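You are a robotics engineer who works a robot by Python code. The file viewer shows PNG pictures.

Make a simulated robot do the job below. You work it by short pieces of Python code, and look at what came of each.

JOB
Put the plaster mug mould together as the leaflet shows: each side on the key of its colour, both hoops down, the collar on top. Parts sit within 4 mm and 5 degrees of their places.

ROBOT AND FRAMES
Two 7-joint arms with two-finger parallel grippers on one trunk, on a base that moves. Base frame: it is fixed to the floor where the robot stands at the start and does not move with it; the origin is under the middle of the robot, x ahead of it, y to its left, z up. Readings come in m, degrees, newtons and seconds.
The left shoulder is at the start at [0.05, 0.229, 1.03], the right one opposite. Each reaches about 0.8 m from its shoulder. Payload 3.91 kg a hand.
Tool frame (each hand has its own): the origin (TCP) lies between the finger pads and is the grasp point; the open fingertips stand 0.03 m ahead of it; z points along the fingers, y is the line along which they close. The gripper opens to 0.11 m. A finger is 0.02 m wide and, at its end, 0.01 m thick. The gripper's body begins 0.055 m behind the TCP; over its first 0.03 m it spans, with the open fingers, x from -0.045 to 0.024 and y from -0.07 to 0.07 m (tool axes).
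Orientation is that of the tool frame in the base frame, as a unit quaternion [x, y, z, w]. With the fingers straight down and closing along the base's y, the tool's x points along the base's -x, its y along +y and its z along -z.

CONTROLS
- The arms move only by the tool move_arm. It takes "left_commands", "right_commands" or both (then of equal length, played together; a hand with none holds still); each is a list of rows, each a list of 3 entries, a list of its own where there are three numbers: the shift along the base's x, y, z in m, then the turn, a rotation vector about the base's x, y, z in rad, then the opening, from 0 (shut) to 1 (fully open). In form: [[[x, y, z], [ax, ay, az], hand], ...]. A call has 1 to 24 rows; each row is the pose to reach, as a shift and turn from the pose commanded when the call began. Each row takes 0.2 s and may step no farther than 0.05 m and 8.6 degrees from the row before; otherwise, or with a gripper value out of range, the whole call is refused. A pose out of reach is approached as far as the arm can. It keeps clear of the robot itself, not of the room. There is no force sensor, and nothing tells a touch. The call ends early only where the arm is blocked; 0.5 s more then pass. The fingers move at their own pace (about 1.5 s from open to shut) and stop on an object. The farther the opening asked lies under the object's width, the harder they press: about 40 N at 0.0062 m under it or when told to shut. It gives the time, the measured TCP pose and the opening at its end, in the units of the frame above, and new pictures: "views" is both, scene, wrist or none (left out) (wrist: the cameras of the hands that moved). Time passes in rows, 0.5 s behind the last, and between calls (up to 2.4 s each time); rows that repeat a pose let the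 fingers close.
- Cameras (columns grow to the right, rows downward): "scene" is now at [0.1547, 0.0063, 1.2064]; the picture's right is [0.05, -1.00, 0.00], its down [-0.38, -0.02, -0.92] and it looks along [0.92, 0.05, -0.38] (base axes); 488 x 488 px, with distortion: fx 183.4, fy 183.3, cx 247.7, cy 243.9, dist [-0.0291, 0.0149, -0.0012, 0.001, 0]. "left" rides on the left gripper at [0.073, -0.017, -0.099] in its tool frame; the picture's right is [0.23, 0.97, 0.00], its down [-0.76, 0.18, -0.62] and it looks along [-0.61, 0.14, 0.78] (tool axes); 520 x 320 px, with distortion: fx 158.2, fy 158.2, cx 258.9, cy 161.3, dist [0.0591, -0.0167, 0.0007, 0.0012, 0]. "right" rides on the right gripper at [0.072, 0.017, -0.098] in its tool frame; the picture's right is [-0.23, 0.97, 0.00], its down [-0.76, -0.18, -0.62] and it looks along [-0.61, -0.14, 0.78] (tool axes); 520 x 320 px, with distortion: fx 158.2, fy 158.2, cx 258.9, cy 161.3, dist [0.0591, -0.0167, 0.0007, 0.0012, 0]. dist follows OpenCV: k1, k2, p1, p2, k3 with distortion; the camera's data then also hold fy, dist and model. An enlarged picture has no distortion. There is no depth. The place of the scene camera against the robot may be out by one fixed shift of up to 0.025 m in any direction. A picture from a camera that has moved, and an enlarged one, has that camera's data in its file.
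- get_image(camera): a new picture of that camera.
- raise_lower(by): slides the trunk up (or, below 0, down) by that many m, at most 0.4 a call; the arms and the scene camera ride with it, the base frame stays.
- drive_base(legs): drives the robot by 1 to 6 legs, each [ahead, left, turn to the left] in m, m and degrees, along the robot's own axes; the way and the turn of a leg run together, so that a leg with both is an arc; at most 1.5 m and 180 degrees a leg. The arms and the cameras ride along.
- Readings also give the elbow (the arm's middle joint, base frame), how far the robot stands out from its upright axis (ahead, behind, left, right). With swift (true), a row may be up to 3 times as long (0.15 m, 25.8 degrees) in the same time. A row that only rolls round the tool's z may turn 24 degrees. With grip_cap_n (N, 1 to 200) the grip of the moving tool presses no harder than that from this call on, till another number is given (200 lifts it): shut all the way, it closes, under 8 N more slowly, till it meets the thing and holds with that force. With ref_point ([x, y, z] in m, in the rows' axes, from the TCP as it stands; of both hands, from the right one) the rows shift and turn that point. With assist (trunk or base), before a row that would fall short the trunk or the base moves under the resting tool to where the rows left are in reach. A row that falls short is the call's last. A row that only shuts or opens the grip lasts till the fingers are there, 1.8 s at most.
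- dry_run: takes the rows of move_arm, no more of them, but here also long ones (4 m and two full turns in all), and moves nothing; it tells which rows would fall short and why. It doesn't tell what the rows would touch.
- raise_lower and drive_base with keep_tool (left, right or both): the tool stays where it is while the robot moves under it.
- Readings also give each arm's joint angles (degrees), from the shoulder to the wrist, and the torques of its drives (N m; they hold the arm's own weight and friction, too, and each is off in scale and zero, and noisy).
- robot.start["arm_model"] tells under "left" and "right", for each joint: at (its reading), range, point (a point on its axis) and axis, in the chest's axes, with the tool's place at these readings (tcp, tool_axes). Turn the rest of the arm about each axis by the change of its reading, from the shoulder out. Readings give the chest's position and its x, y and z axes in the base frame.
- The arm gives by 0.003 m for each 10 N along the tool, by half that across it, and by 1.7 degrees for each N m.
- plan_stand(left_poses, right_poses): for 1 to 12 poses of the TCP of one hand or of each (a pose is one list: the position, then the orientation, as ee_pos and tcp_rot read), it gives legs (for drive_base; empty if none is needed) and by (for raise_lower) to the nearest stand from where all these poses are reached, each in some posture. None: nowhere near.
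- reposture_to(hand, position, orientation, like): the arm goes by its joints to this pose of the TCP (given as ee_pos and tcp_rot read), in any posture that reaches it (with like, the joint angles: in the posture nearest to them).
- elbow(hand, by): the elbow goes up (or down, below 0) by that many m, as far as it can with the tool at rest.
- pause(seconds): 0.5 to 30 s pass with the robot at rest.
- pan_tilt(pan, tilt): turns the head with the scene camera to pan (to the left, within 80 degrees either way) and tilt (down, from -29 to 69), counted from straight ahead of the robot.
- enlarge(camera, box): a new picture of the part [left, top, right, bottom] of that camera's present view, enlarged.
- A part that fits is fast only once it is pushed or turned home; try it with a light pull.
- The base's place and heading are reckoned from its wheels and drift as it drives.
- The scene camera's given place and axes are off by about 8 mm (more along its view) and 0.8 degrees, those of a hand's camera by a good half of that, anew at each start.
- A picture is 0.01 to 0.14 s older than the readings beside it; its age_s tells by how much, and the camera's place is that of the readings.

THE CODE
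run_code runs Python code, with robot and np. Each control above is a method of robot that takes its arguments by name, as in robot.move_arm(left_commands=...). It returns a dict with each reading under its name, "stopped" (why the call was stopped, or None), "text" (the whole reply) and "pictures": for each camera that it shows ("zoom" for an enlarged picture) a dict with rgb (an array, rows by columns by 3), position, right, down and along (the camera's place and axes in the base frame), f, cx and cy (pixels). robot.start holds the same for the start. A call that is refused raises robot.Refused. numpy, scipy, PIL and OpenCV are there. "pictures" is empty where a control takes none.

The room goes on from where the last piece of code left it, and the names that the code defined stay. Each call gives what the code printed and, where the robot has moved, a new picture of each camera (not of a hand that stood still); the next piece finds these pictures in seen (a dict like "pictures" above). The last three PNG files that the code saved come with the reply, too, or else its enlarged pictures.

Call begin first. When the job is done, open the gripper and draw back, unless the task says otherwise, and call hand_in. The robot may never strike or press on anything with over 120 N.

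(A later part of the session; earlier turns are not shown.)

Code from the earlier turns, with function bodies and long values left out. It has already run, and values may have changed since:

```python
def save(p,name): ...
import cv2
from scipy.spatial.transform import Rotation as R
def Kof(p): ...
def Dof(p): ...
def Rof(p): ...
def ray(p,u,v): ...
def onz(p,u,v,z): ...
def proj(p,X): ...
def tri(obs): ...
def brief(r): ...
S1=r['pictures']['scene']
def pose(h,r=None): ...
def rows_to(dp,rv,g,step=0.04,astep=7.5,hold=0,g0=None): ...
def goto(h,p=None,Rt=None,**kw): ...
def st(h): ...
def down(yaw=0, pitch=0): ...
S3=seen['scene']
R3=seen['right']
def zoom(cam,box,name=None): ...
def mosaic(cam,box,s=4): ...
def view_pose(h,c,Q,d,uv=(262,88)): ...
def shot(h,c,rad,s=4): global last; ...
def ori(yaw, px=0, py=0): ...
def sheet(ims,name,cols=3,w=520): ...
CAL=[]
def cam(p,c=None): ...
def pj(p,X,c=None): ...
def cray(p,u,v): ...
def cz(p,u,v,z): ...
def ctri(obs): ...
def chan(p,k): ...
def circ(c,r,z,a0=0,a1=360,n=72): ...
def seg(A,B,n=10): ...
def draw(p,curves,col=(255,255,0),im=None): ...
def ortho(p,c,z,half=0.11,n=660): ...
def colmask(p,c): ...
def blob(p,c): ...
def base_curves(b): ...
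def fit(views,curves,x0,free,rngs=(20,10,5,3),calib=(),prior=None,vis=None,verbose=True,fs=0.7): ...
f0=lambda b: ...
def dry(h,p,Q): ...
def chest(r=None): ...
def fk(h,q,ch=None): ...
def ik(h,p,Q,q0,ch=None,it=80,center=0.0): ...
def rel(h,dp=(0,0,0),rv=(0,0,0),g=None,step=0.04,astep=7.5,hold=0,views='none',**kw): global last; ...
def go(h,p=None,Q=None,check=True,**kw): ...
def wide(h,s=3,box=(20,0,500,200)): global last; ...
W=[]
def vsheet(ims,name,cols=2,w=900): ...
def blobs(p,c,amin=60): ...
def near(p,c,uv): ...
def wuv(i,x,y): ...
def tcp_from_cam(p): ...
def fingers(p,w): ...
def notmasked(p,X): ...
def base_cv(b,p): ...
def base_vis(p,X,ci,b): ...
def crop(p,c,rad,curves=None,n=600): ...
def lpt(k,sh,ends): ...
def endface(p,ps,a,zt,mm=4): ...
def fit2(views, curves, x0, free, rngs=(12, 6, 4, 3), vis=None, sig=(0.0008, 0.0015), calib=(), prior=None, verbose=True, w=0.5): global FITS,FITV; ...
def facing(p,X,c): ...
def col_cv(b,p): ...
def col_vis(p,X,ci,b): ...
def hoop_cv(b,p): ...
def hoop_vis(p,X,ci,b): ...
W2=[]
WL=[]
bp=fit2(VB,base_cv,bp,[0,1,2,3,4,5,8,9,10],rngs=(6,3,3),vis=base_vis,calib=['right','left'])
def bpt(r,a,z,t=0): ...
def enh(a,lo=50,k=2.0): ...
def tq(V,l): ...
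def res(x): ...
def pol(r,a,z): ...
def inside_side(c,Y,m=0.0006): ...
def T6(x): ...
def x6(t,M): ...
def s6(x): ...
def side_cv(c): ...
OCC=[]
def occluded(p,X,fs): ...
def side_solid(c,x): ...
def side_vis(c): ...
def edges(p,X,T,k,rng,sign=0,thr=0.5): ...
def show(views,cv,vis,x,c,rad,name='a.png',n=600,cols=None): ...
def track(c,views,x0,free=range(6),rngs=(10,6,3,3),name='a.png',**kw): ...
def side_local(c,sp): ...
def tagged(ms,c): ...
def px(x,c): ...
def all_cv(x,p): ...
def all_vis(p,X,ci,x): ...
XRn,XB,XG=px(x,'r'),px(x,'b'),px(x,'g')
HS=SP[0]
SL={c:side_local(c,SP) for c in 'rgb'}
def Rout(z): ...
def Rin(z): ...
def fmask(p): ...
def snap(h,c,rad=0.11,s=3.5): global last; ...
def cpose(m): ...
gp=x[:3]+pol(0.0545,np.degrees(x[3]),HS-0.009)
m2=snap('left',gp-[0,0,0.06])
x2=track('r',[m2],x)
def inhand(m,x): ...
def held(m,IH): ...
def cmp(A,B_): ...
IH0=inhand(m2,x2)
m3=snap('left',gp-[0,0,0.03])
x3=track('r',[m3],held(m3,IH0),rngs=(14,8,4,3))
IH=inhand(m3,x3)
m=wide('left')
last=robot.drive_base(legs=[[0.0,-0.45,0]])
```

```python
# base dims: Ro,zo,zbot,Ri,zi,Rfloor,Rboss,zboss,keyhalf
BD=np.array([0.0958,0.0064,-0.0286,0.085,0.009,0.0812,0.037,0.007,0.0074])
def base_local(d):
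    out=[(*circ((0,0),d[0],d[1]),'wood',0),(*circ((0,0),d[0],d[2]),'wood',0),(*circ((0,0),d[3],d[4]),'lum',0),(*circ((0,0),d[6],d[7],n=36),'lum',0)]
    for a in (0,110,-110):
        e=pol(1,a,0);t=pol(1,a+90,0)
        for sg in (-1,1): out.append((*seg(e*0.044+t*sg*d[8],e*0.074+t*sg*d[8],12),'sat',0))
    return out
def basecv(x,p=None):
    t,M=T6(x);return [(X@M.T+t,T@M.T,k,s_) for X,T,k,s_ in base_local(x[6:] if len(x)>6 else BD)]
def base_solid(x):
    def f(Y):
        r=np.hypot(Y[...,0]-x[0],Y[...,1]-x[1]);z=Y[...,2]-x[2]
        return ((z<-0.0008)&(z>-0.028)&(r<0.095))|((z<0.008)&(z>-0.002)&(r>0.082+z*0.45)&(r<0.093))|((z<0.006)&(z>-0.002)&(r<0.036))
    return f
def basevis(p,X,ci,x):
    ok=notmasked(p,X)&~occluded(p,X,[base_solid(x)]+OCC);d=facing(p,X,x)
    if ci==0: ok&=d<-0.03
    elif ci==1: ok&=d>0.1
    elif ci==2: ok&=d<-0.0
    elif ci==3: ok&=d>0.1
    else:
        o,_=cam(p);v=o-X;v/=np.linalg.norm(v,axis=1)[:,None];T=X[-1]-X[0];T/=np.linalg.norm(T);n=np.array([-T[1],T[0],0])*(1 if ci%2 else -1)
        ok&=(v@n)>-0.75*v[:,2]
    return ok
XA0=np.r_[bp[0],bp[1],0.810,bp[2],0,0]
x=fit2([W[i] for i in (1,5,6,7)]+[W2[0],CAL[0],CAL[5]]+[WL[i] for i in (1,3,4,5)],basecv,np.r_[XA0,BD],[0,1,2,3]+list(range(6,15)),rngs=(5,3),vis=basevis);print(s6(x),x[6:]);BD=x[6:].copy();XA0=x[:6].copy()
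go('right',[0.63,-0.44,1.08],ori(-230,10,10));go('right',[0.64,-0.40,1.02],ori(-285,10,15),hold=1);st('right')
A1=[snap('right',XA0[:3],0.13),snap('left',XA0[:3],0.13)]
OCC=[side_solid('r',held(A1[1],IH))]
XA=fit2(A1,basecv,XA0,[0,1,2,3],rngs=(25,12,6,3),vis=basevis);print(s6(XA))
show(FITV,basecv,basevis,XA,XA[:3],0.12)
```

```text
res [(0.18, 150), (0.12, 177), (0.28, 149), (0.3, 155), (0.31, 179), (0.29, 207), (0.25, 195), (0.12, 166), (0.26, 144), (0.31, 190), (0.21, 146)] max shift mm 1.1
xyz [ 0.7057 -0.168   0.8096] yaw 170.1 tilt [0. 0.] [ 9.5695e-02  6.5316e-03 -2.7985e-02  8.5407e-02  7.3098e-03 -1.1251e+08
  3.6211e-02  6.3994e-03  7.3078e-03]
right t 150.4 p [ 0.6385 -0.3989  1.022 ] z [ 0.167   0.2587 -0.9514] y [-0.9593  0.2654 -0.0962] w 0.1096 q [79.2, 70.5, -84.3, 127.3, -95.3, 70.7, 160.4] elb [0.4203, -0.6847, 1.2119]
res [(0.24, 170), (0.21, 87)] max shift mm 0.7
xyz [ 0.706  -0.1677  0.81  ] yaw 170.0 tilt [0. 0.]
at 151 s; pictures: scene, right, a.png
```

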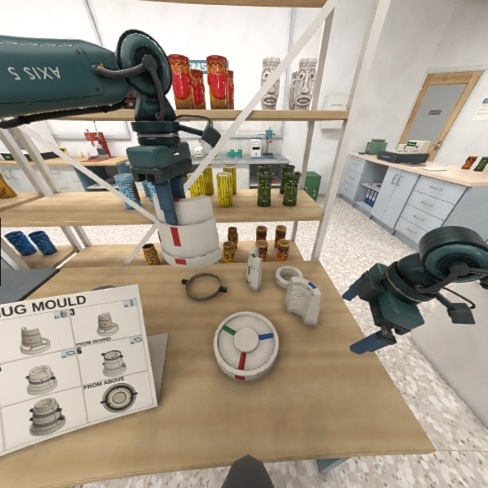

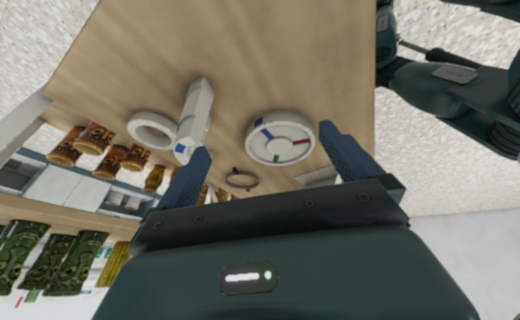

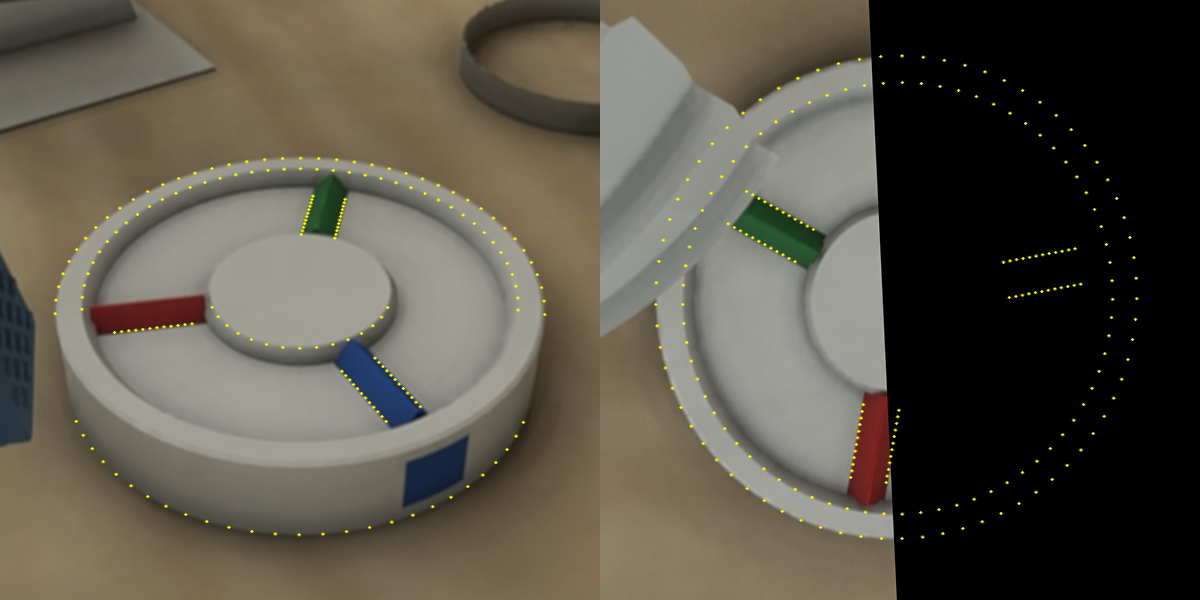

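```python
def tcp_for(x,IH):
    t,M=T6(x);Rm=M@IH[1].T;return t-Rm@IH[0],R.from_matrix(Rm)
def up(x,dz,dr=0,dyaw=0,adir=None):
    y=np.array(x[:6],float);y[2]+=dz;y[:3]+=pol(dr,np.degrees(x[3]) if adir is None else adir,0);y[3]+=np.radians(dyaw);return y
P,Q=tcp_for(up(XA,0.03),IH);print(P,Q.as_matrix())
go('left',[P[0],P[1],1.16],Q,step=0.025);go('left',P,Q,step=0.02,hold=2);st('left')
go('right',[0.62,-0.345,0.93],ori(-285,10,15),step=0.025,hold=1);st('right')
def pair(c,XA,IH,hand,obs_,others=(),s=4.5,name='a.png',extra=()):
    """joint fit of the base and the held side from the holding hand's and the other hand's camera"""
    global OCC
    mh=snap(hand,XA[:3]+[0,0,0.06],0.13,3.5);mo=snap(obs_,XA[:3]+[0,0,0.06],0.14,s)
    x0=held(mh,IH);n=len(SL[c]);scv=side_cv(c);oth=[side_solid(k,v) for k,v in others]
    cv=lambda x,p:scv(x[:6])+basecv(x[6:12])
    def vis(p,X,ci,x):
        global OCC
        if ci<n: return notmasked(p,X)&~occluded(p,X,[side_solid(c,x[:6]),base_solid(x[6:12])]+oth)
        OCC=[side_solid(c,x[:6])]+oth;return basevis(p,X,ci-n,x[6:12])
    x=fit2([mh,mo],cv,np.r_[x0,XA],list(range(6))+[6,7,8,9],rngs=(9,5,3,3),vis=vis)
    show(FITV,cv,vis,x,XA[:3]+[0,0,0.06],0.13,name,n=800)
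    print('piece',s6(x[:6]));print('base ',s6(x[6:]));IHn=inhand(FITV[0]|{'cam':'none'},x[:6]) if False else None
    return x[:6],x[6:],mh,mo
xp,xa,mh,mo=pair('r',XA,IH,'left','right')
print('held by model',s6(held(mh,IH)))
```

```text
[ 0.6534 -0.1579  0.9785] [[-0.1758 -0.9844 -0.001 ]
 [-0.9844  0.1758  0.0048]
 [-0.0045  0.0019 -1.    ]]
left t 156.6 p [ 0.6513 -0.1564  0.9789] z [-0.0008  0.0072 -1.    ] y [-0.9846  0.1748  0.002 ] w 0.0299 q [97.3, 16.4, -109.0, 103.9, -87.1, 72.4, -13.2] elb [0.6144, 0.1256, 1.2631]
right t 158.1 p [ 0.6204 -0.3443  0.9295] z [ 0.1753  0.2555 -0.9508] y [-0.9554  0.2773 -0.1016] w 0.1096 q [59.7, 60.2, -81.3, 127.7, -116.2, 67.4, 172.6] elb [0.4511, -0.6592, 1.1457]
res [(0.41, 232), (0.26, 166)] max shift mm 0.7
piece xyz [ 0.7043 -0.1674  0.8386] yaw 170.5 tilt [-0.1 -0. ]
base  xyz [ 0.7061 -0.1685  0.8095] yaw 170.0 tilt [0. 0.]
held by model xyz [ 0.7041 -0.1668  0.8399] yaw 170.1 tilt [ 0.2 -0.1]
at 159 s; pictures: scene, right, left, a.png
```

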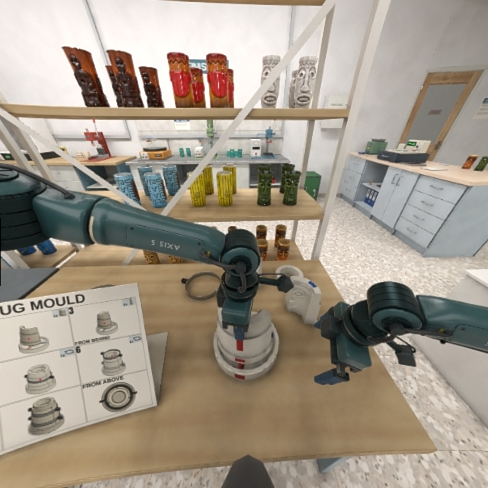

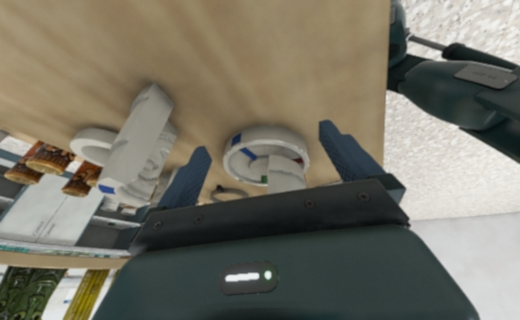

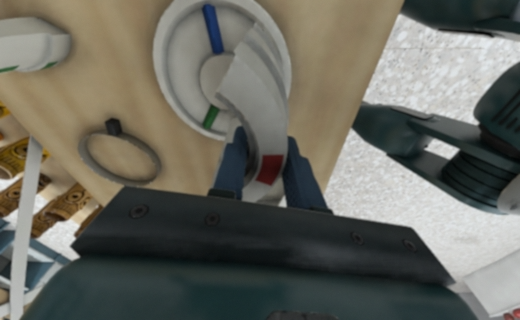

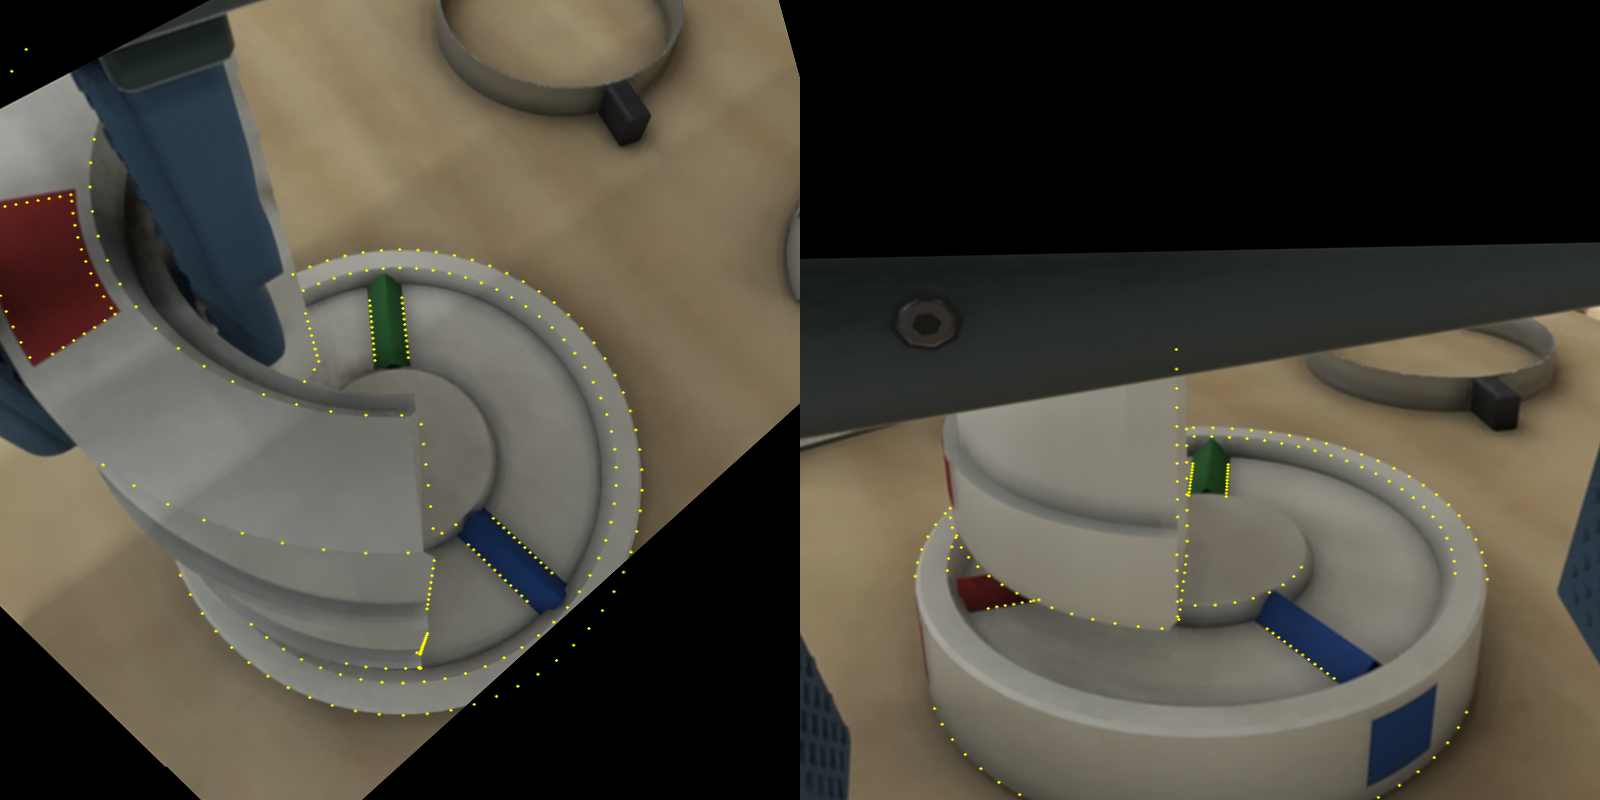

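```python
def shift_to(h,xnow,xgoal,step=0.008,hold=2,rot=True,**kw):
    t0_,M0=T6(xnow);t1,M1=T6(xgoal);dR=R.from_matrix(M1@M0.T) if rot else R.identity();P,_=pose(h)
    dp=t1+dR.apply(P-t0_)-P;print('shift',(dp*1000).round(1),'turn',np.degrees(dR.as_rotvec()).round(2))
    return rel(h,dp,dR.as_rotvec(),step=step,hold=hold,**kw)
xp[3]=np.radians(170.3);xp[4:]=0
shift_to('left',xp,up(xa,0.029));rel('left',[0,0,-0.020],step=0.006,hold=2);st('left')
xp,xa,mh,mo=pair('r',xa,IH,'left','right');print(last['left_joint torques'])
```

```text
shift [ 1.9 -0.9 -0.1] turn [ 0.    0.   -0.32]
left t 161.1 p [ 0.655  -0.1588  0.9591] z [-0.0036  0.0074 -1.    ] y [-0.9831  0.1831  0.0049] w 0.0299 q [95.2, 15.6, -110.2, 102.2, -88.8, 71.1, -14.1] elb [0.6154, 0.1215, 1.2488]
res [(0.39, 238), (0.24, 152)] max shift mm 0.5
piece xyz [ 0.707  -0.1703  0.8202] yaw 169.7 tilt [0.1 0. ]
base  xyz [ 0.7061 -0.169   0.8097] yaw 169.9 tilt [0. 0.]
[15.23, 1.68, 8.82, 1.94, -0.28, -0.31, 0.04]
at 162 s; pictures: scene, left, a.png
```

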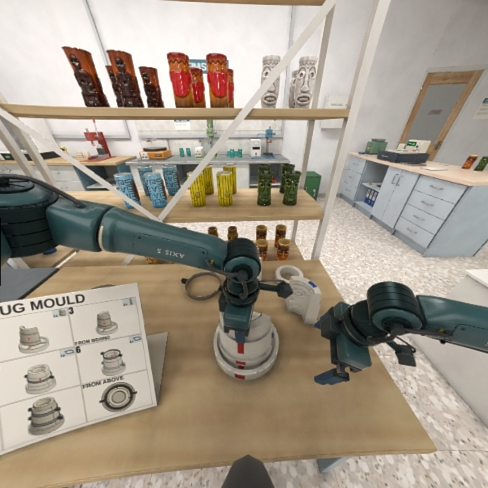

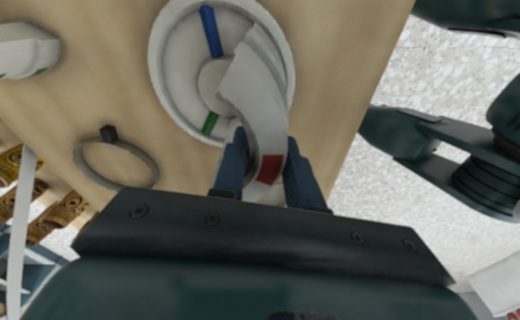

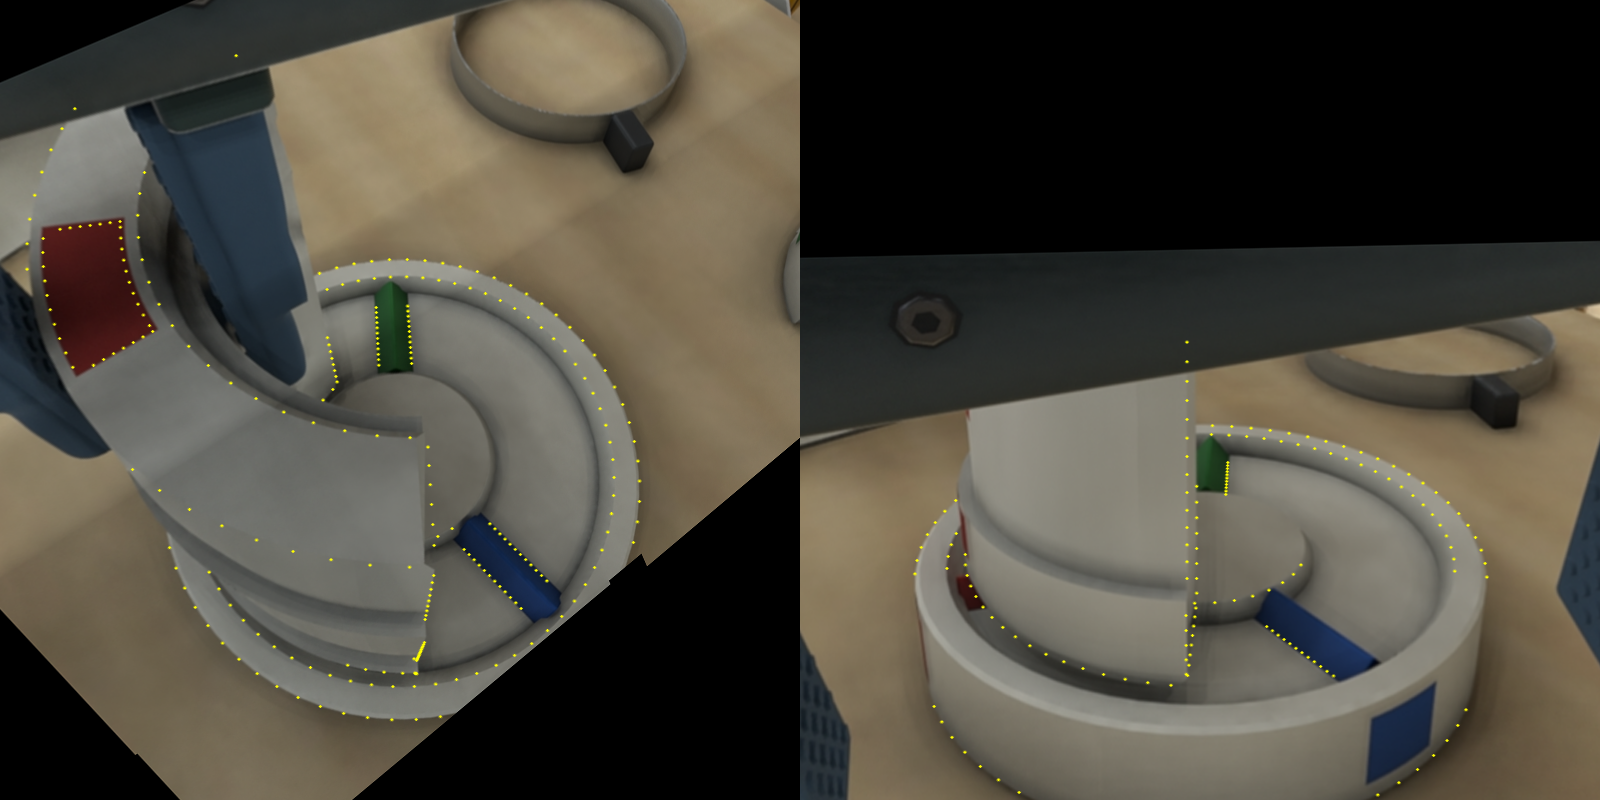

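```python
rel('left',[-0.0006,0.0009,-0.005],step=0.003,hold=1);st('left');print(last['left_joint torques'])
rel('left',[0,0,-0.006],step=0.002,hold=2);st('left');print(last['left_joint torques'])
xp,xa,mh,mo=pair('r',xa,IH,'left','right');print(last['left_joint torques'])
```

```text
left t 163.1 p [ 0.6527 -0.1585  0.9545] z [-0.002   0.0087 -1.    ] y [-0.9829  0.1843  0.0036] w 0.0299 q [94.7, 15.6, -110.6, 102.1, -89.4, 70.7, -14.0] elb [0.616, 0.1228, 1.2456]
[15.02, 1.75, 8.62, 1.29, -0.37, -0.24, -0.04]
left t 164.2 p [ 0.6542 -0.1588  0.951 ] z [-0.0008  0.0072 -1.    ] y [-0.9834  0.1816  0.0021] w 0.0299 q [94.4, 15.5, -110.7, 102.0, -89.8, 70.3, -14.0] elb [0.6191, 0.124, 1.244]
[12.5, 1.31, 6.74, 2.66, -0.01, -0.25, 0.06]
res [(0.43, 238), (0.25, 147)] max shift mm 0.5
piece xyz [ 0.7072 -0.17    0.8119] yaw 169.7 tilt [-0.1 -0.1]
base  xyz [ 0.7062 -0.169   0.8091] yaw 169.9 tilt [0. 0.]
[12.19, 1.29, 6.16, 2.52, 0.09, -0.2, -0.02]
at 165 s; pictures: scene, left, a.png
```

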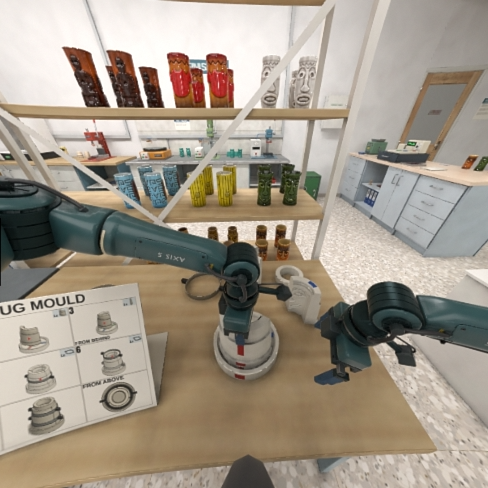

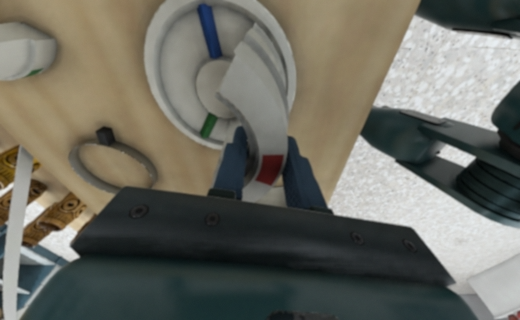

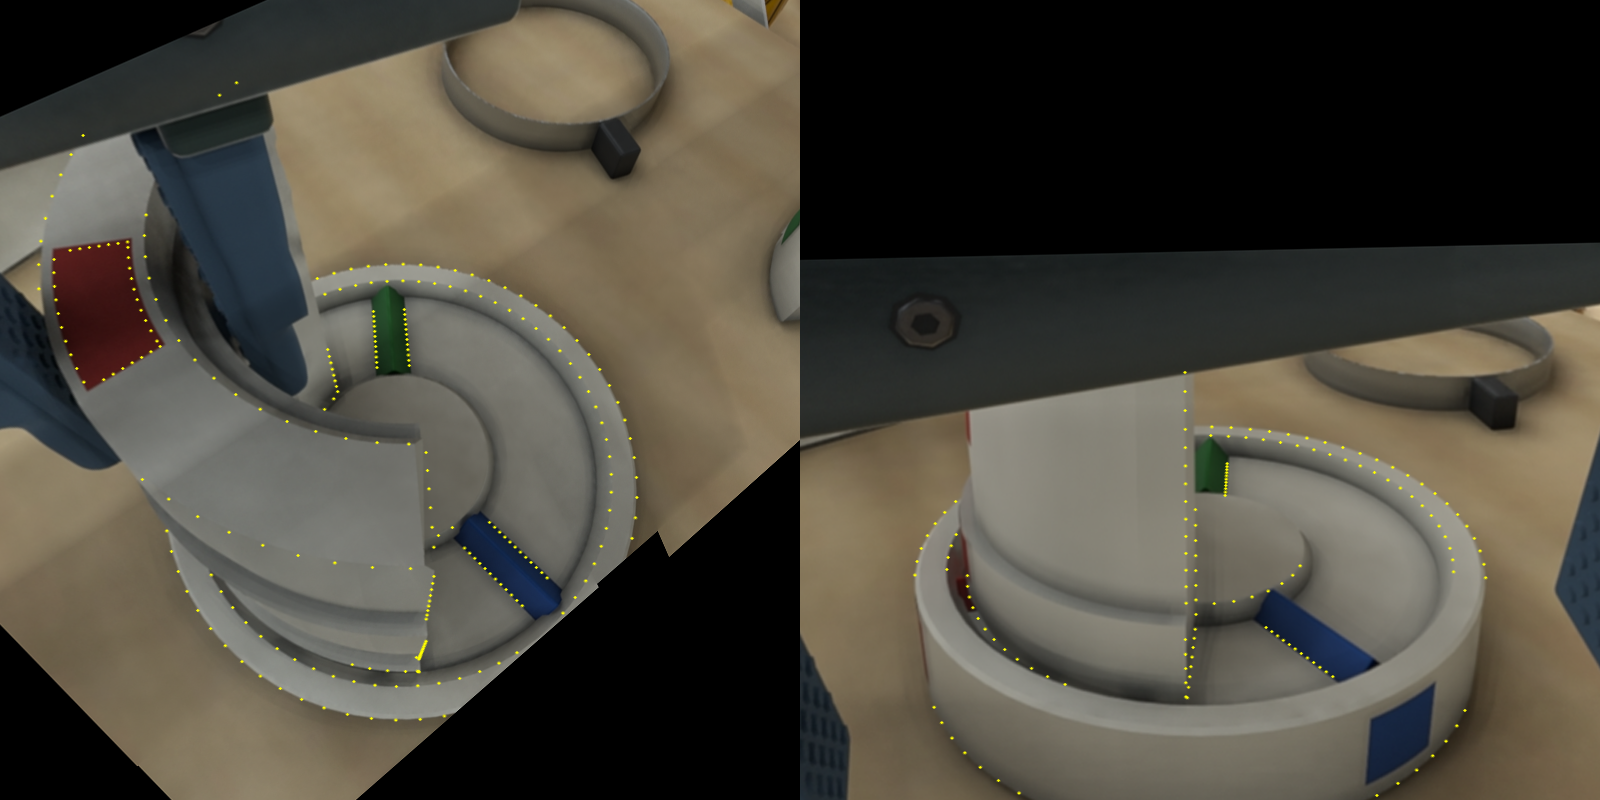

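```python
rel('left',[-0.0011,0.0011,0],hold=2);st('left');print(last['left_joint torques'])
xp,xa,mh,mo=pair('r',xa,IH,'left','right',s=6);print(last['left_joint torques'],(xp-xa)[:3]*1000)
```

```text
left t 165.9 p [ 0.6533 -0.1576  0.9511] z [-0.0023  0.0059 -1.    ] y [-0.9831  0.1831  0.0033] w 0.0299 q [94.4, 15.7, -110.8, 102.2, -89.8, 70.3, -13.9] elb [0.6188, 0.1227, 1.2443]
[11.8, 1.5, 6.09, 1.66, 0.01, 0.06, 0.0]
res [(0.44, 243), (0.43, 156)] max shift mm 0.6
piece xyz [ 0.7062 -0.169   0.8117] yaw 169.7 tilt [-0.1  0.1]
base  xyz [ 0.7065 -0.1685  0.8094] yaw 169.8 tilt [0. 0.]
[12.29, 1.84, 5.66, 2.13, -0.14, 0.08, -0.07] [-0.2653 -0.437   2.2543]
at 167 s; pictures: scene, a.png
```

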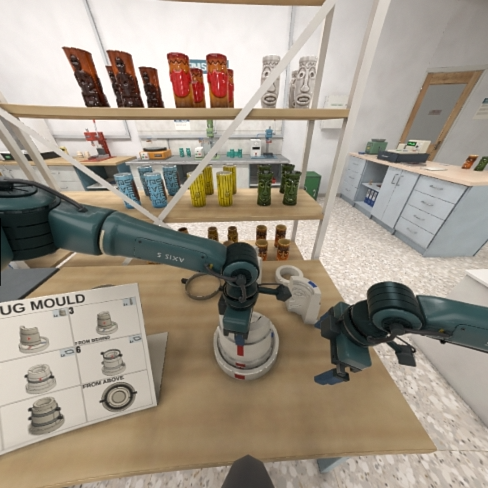

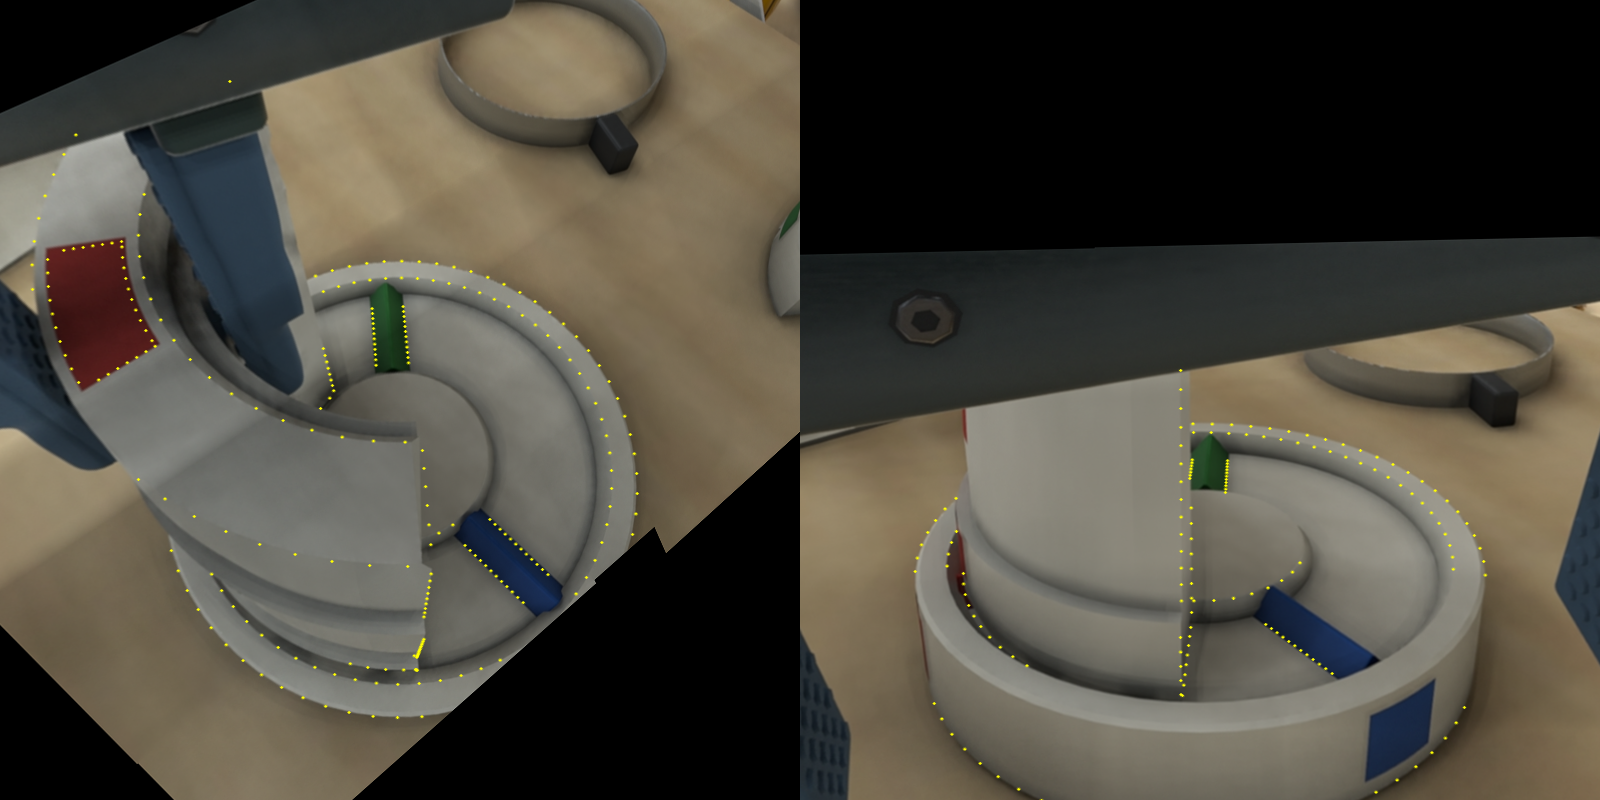

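```python
rel('left',[0,0,-0.002],hold=2);st('left');print(last['left_joint torques'])
rel('left',[0,0,0.002],hold=1)
rel('left',g=0.36,hold=3);rel('left',g=0.5,hold=2);st('left')
rel('left',[0,0,0.075],step=0.015,hold=1);st('left')
def assembly(views,XA,pieces,name='a.png',rngs=(8,5,3,3),free=None,n=700):
    ks=list(pieces);N=[len(SL[c]) for c in ks];cum=np.cumsum([0]+N)
    def cv(x,p):
        out=[]
        for i,c in enumerate(ks): out+=side_cv(c)(x[6+6*i:12+6*i])
        return out+basecv(x[:6])
    def vis(p,X,ci,x):
        global OCC
        sol=[side_solid(c,x[6+6*i:12+6*i]) for i,c in enumerate(ks)]
        if ci<cum[-1]: return notmasked(p,X)&~occluded(p,X,sol+[base_solid(x[:6])]+EXTRA)
        OCC=sol+EXTRA;return basevis(p,X,ci-cum[-1],x[:6])
    x0=np.concatenate([XA]+[pieces[c] for c in ks])
    x=fit2(views,cv,x0,[0,1,2,3]+list(range(6,len(x0))),rngs=rngs,vis=vis)
    print('base',s6(x[:6]))
    for i,c in enumerate(ks):
        y=x[6+6*i:12+6*i];print(c,'off mm',((y-x[:6])[:3]*1000).round(1),'yaw off',round((np.degrees(y[3]-x[3])-KEY[c]+180)%360-180,2),'tilt',np.degrees(y[4:]).round(2))
    if name: show(FITV,cv,vis,x,x[:3]+[0,0,0.07],0.135,name,n=n)
    return x[:6],{c:x[6+6*i:12+6*i] for i,c in enumerate(ks)}
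KEY={'r':0,'b':110,'g':-110};EXTRA=[]
go('left',[0.68,-0.10,1.10],ori(120,5,0),hold=1);go('right',[0.63,-0.36,1.03],ori(-270,10,22),hold=1);st('left');st('right')
V=[snap('left',xa[:3]+[0,0,0.07],0.14),snap('right',xa[:3]+[0,0,0.07],0.14,4.5)]
XA,PL=assembly(V,xa,{'r':xp})
```

```text
left t 167.6 p [ 0.6535 -0.1577  0.951 ] z [-0.0023  0.0059 -1.    ] y [-0.9829  0.1843  0.0033] w 0.0299 q [94.3, 15.6, -110.7, 102.0, -89.7, 70.4, -14.1] elb [0.6177, 0.1207, 1.2429]
[11.48, 1.68, 5.36, 2.3, -0.27, -0.19, 0.01]
left t 170.9 p [ 0.6534 -0.1569  0.9492] z [-0.0023  0.0059 -1.    ] y [-0.9829  0.1843  0.0033] w 0.0549 q [94.1, 15.7, -110.9, 102.2, -90.1, 70.2, -13.9] elb [0.6192, 0.1217, 1.2444]
left t 173.0 p [ 0.6517 -0.1576  1.0215] z [-0.0023  0.0059 -1.    ] y [-0.9829  0.1843  0.0033] w 0.0549 q [101.4, 17.6, -105.4, 104.7, -82.0, 76.3, -15.0] elb [0.6115, 0.131, 1.2806]
left t 176.0 p [ 0.6827 -0.1004  1.1006] z [ 0.0845  0.0066 -0.9964] y [-0.8619 -0.5012 -0.0764] w 0.0549 q [112.1, 27.9, -104.1, 107.5, -77.1, 80.5, 17.6] elb [0.5775, 0.1848, 1.327]
right t 176.0 p [ 0.6311 -0.3612  1.0318] z [ 0.1712  0.3708 -0.9128] y [-0.9846  0.0319 -0.1718] w 0.1096 q [68.0, 67.5, -70.1, 129.9, -94.3, 70.9, 149.2] elb [0.4269, -0.6778, 1.1815]
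res [(0.26, 289), (0.19, 271)] max shift mm 0.6
base xyz [ 0.7065 -0.1677  0.8106] yaw 170.0 tilt [0. 0.]
r off mm [-0.6  0.5  1.9] yaw off -0.14 tilt [0.02 0.03]
at 177 s; pictures: scene, right, left, a.png
```

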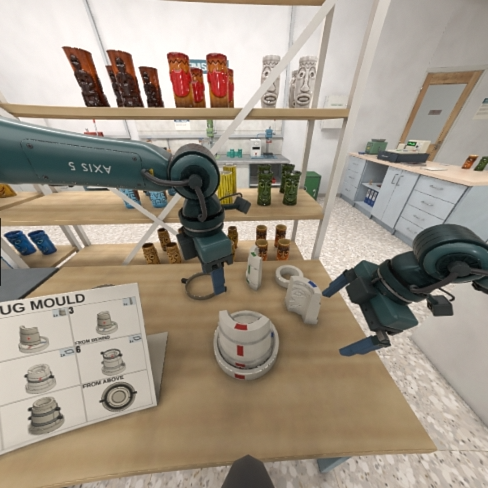

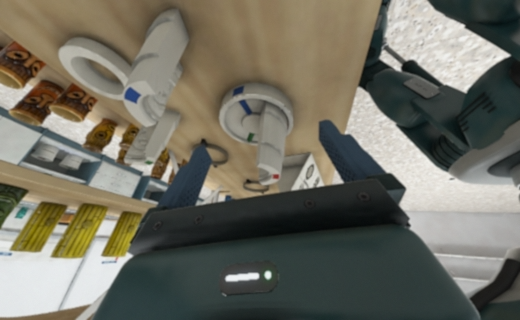

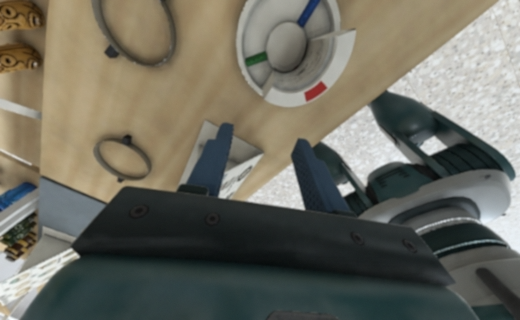

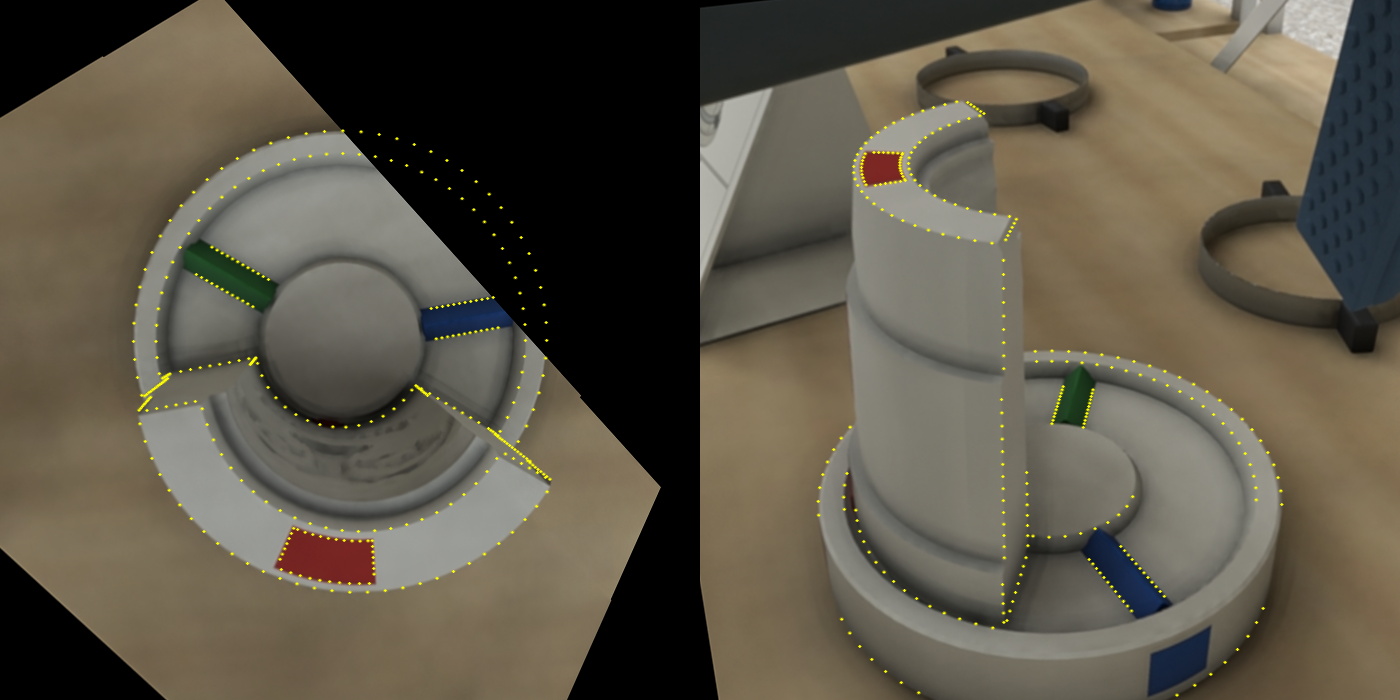

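```python
ZF=0.0019
go('left',[0.78,-0.02,1.13],ori(170,5,-5),g=1.0);go('left',[0.83,0.0,1.08],ori(240,5,-15),hold=1);st('left')
MID={'r':0,'b':15,'g':-15}
def grasp_pt(c,x): return x[:3]+pol(0.055,np.degrees(x[3])+MID[c],HS-0.009)
gp=grasp_pt('b',XB);yaw=np.degrees(XB[3])+15-90
go('right',[0.72,-0.38,1.08],ori(-200,5,5),g=0.55);go('right',gp+[0,0,0.13],down(yaw));go('right',gp+[0,0,0.075],down(yaw),hold=2);st('right')
print(dry('right',gp,down(yaw))['text']);OCC=[]
m=snap('right',gp-[0,0,0.06]);x=track('b',[m],XB,free=[0,1,3]);print(s6(XB))
```

```text
left t 181.5 p [ 0.8297 -0.0001  1.0803] z [ 0.0829 -0.2587 -0.9624] y [ 0.8572 -0.474   0.2012] w 0.1101 q [106.6, 35.6, -111.0, 77.3, -65.2, 69.3, 96.8] elb [0.5712, 0.2249, 1.295]
right t 187.1 p [ 0.8229 -0.3613  0.9959] z [-0.0011 -0.0026 -1.    ] y [ 0.6815 -0.7318  0.0011] w 0.0606 q [80.3, 29.5, -81.1, 70.8, -99.3, 91.0, -3.4] elb [0.5778, -0.5377, 1.182]
every row is in reach
res [(0.3, 133)] max shift mm 0.1
b xyz [ 0.785  -0.3254  0.7829] yaw -61.4 tilt [0. 0.]
xyz [ 0.7852 -0.3221  0.7829] yaw -61.7 tilt [0. 0.]
at 188 s; pictures: scene, right, left, a.png
```

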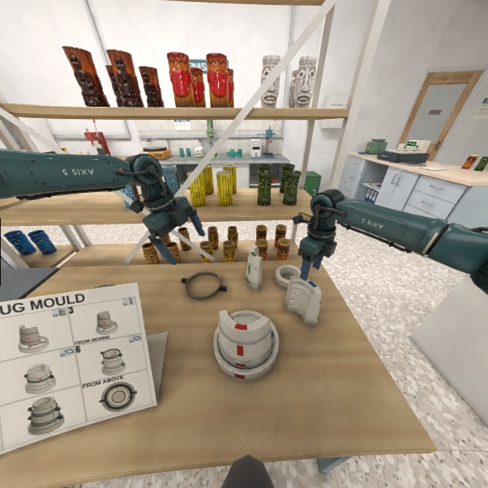

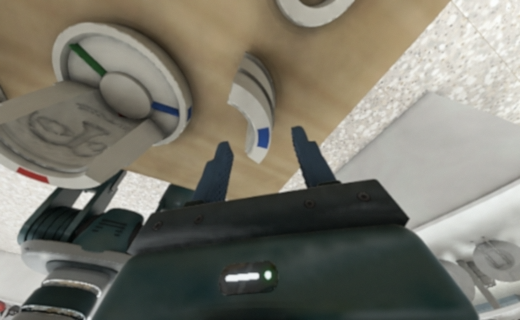

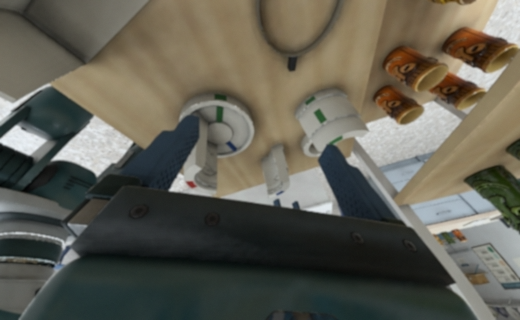

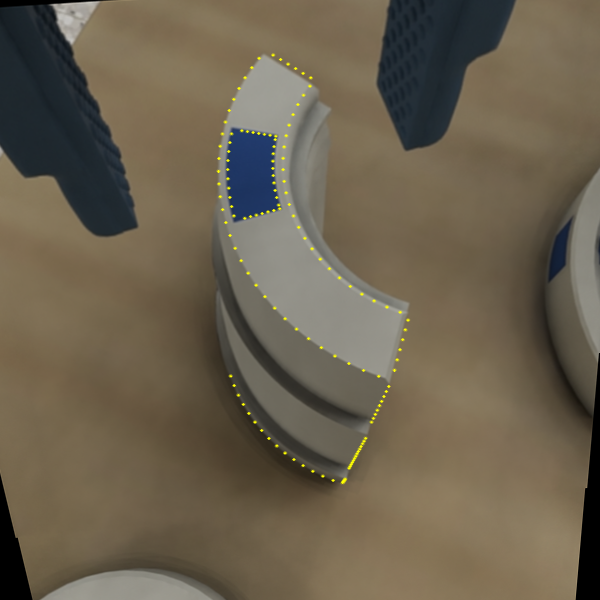

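```python
x=track('b',[m],x,free=[0,1,2,3],name=None);print(m['tcp'][0],cpose(m)[0])
ml=snap('left',gp-[0,0,0.06],0.11,5)
x=track('b',[m,ml],x,free=[0,1,2,3]);print(FITS.x[4:].reshape(-1,6)*1000)
```

```text
res [(0.31, 130)] max shift mm 0.0
b xyz [ 0.785  -0.3254  0.7832] yaw -61.4 tilt [0. 0.]
[ 0.8229 -0.3614  0.9959] [ 0.824  -0.3628  0.9955]
res [(0.35, 128), (0.54, 193)] max shift mm 0.6
b xyz [ 0.7853 -0.3246  0.7831] yaw -61.6 tilt [0. 0.]
[[-0.4276 -0.4566  0.0208 -0.0473 -0.1896  0.5151]
 [ 0.1131  0.5632  0.2486 -1.231   0.587  -0.0486]]
at 188 s; pictures: scene, a.png
```

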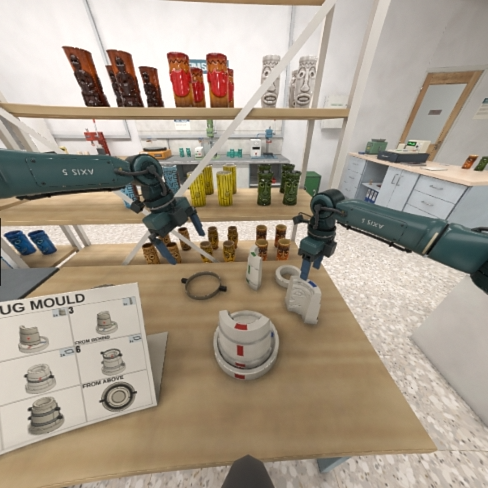

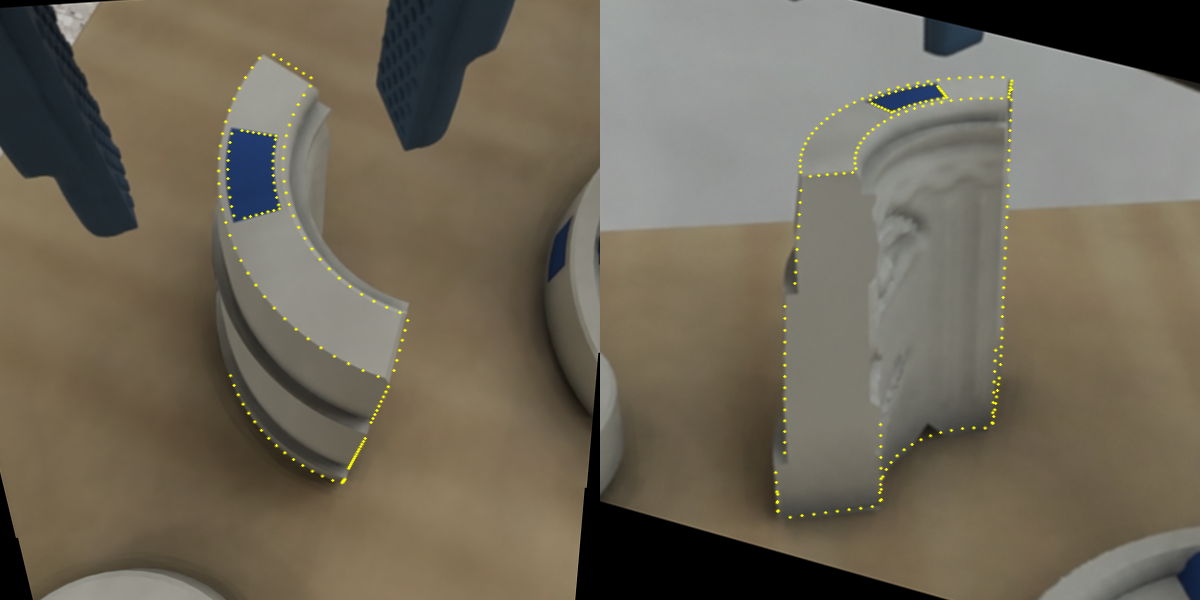

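```python
def grab_side(h,c,m,x,lean=None,flip=0):
    gp=grasp_pt(c,x);P,Q=cpose(m);Qg=down(np.degrees(x[3])+MID[c]-90+flip)
    if lean is not None: Qg=lean*Qg
    d=gp-P;print('d',d)
    rel(h,[d[0],d[1],0],(Qg*Q.inv()).as_rotvec(),hold=1)
    rel(h,[0,0,d[2]],step=0.015,hold=2);st(h)
    m1=snap(h,gp-[0,0,0.06]);x1=track(c,[m1],x,free=[0,1,2,3],name=None);d=grasp_pt(c,x1)-cpose(m1)[0];print('left over',d*1000)
    if np.linalg.norm(d[:2])>0.001: rel(h,[d[0],d[1],0],hold=1)
    rel(h,g=0.33,hold=2);rel(h,g=0.0,hold=5,grip_cap_n=200);st(h);print(last[h+'_joint torques'])
    m2=snap(h,gp-[0,0,0.06]);x2=track(c,[m2],x1,name=None);IH0=inhand(m2,x2)
    rel(h,[0,0,0.03],step=0.008,hold=2);st(h);print(last[h+'_joint torques'])
    m3=snap(h,gp-[0,0,0.03]);x3=track(c,[m3],held(m3,IH0),rngs=(14,8,4,3));IH=inhand(m3,x3);cmp(IH0,IH)
    return IH
x=track('b',[m],x,free=[0,1,2,3],name=None)
IH=grab_side('right','b',m,x)
```

```text
res [(0.31, 130)] max shift mm 0.0
b xyz [ 0.785  -0.3254  0.7832] yaw -61.4 tilt [0. 0.]
d [-0.0011 -0.0024 -0.0743]
right t 190.2 p [ 0.8219 -0.3664  0.9204] z [ 0.  0. -1.] y [ 0.6888 -0.7249  0.    ] w 0.0606 q [73.9, 28.5, -83.4, 67.3, -102.7, 83.4, -5.7] elb [0.5751, -0.5331, 1.1507]
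res [(0.51, 117)] max shift mm 0.0
b xyz [ 0.7847 -0.3243  0.7823] yaw -61.4 tilt [0. 0.]
left over [ 0.1317  1.011  -1.8654]
right t 194.2 p [ 0.8221 -0.3631  0.9213] z [ 0.003   0.0034 -1.    ] y [ 0.6953 -0.7187 -0.0004] w 0.0284 q [73.8, 28.4, -83.5, 67.4, -102.7, 83.3, -6.0] elb [0.5723, -0.5288, 1.1499]
[15.23, 1.61, 5.98, 0.49, -0.39, -0.08, -0.02]
res [(0.49, 108)] max shift mm 0.0
b xyz [ 0.7849 -0.326   0.7817] yaw -60.1 tilt [0.2 0.2]
right t 196.0 p [ 0.8204 -0.3623  0.9503] z [ 0.0011  0.0026 -1.    ] y [ 0.6953 -0.7187 -0.0011] w 0.0284 q [76.4, 29.2, -82.6, 69.6, -101.4, 86.5, -5.0] elb [0.5767, -0.537, 1.1601]
[17.55, 1.73, 7.45, 0.71, -0.09, -0.07, -0.1]
res [(0.49, 113)] max shift mm 0.0
b xyz [ 0.7844 -0.3252  0.8119] yaw -59.7 tilt [0.2 0.1]
in-hand change mm [-0.6  0.4  0.3] deg [-0.05 -0.01 -0.45]
at 197 s; pictures: scene, right, a.png
```

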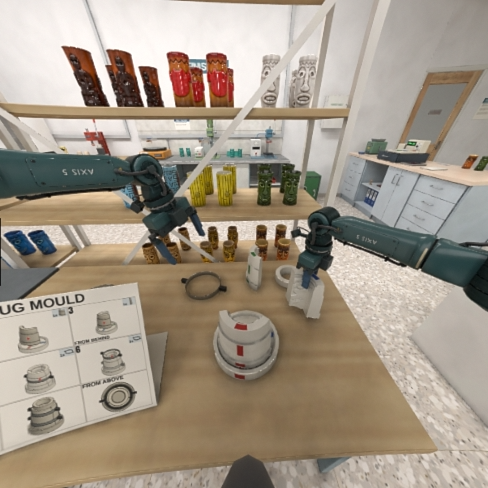

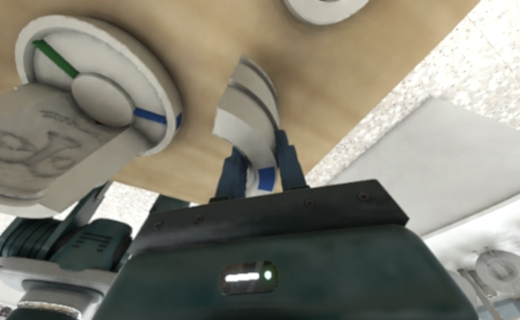

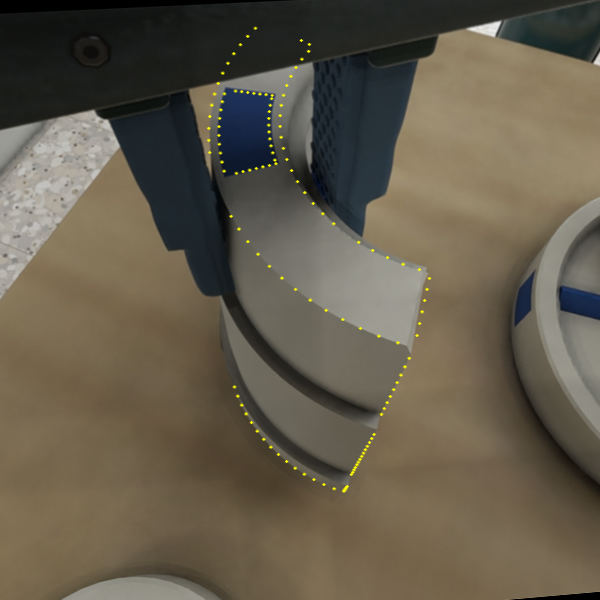

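```python
BODY={'right':[(90,320),(128,248),(146,207),(377,178),(398,172),(408,186),(411,222),(480,320)],'left':[(20,320),(60,222),(84,186),(108,173),(125,184),(398,220),(455,283),(490,320)]}
_fmask=fmask
def fmask(p):
    m=_fmask(p)
    if p.get('cam') in BODY:
        P=np.array(BODY[p['cam']],float);P=np.concatenate([np.linspace(P[i],P[i+1],8) for i in range(len(P)-1)])
        n=cv2.undistortPoints(P[:,None],np.array([[158.2,0,258.9],[0,158.2,161.3],[0,0,1]]),np.array([0.0591,-0.0167,0.0007,0.0012,0]))[:,0]
        b=np.zeros(m.shape,np.uint8);cv2.fillPoly(b,[(n*p['f']+[p['cx'],p['cy']]).round().astype(np.int32)],1);m=m|(cv2.dilate(b,np.ones((9,9),np.uint8))>0)
    return m
def slot(c,XA): y=np.array(XA[:6],float);y[3]+=np.radians(KEY[c]);y[2]+=ZF;return y
def pair(c,XA,IH,hand,obs_,others=(),s=5,name='a.png'):
    global OCC
    mh=snap(hand,XA[:3]+[0,0,0.06],0.14,3.5);mo=snap(obs_,XA[:3]+[0,0,0.07],0.135,s)
    pcs=dict(others);pcs[c]=held(mh,IH)
    xa,P=assembly([mh,mo],XA,pcs,name=name,n=800);return P[c],xa,P,mh,mo
g=slot('b',XA);ad=np.degrees(g[3])+15
P,Q=tcp_for(up(g,0.03,0.11,adir=ad),IH);go('right',P,Q,step=0.02,astep=4)
P,Q=tcp_for(up(g,0.025,0.015,adir=ad),IH);go('right',P,Q,step=0.015,hold=2);st('right')
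go('left',[0.82,-0.01,1.03],ori(235,5,-22),step=0.02,hold=1);st('left')
xp,xa,PL2,mh,mo=pair('b',XA,IH,'right','left',PL)
```

```text
right t 200.0 p [ 0.7357 -0.2288  0.9754] z [ 0.0094  0.004  -0.9999] y [ 0.4012 -0.916   0.0001] w 0.0284 q [76.7, 21.0, -83.2, 88.8, -102.9, 91.3, 42.3] elb [0.5914, -0.4956, 1.1615]
left t 201.0 p [ 0.8199 -0.01    1.0293] z [ 0.0798 -0.3742 -0.9239] y [ 0.8076 -0.519   0.28  ] w 0.1101 q [99.4, 39.1, -109.2, 80.7, -65.0, 60.9, 89.8] elb [0.5645, 0.2356, 1.264]
res [(0.36, 261), (0.4, 259)] max shift mm 0.8
base xyz [ 0.7065 -0.1686  0.8095] yaw 170.1 tilt [0. 0.]
r off mm [-0.   0.2  2.4] yaw off -0.63 tilt [ 0.04 -0.28]
b off mm [  8.6 -11.1  27. ] yaw off -0.47 tilt [ 0.39 -0.32]
at 202 s; pictures: scene, right, left, a.png
```

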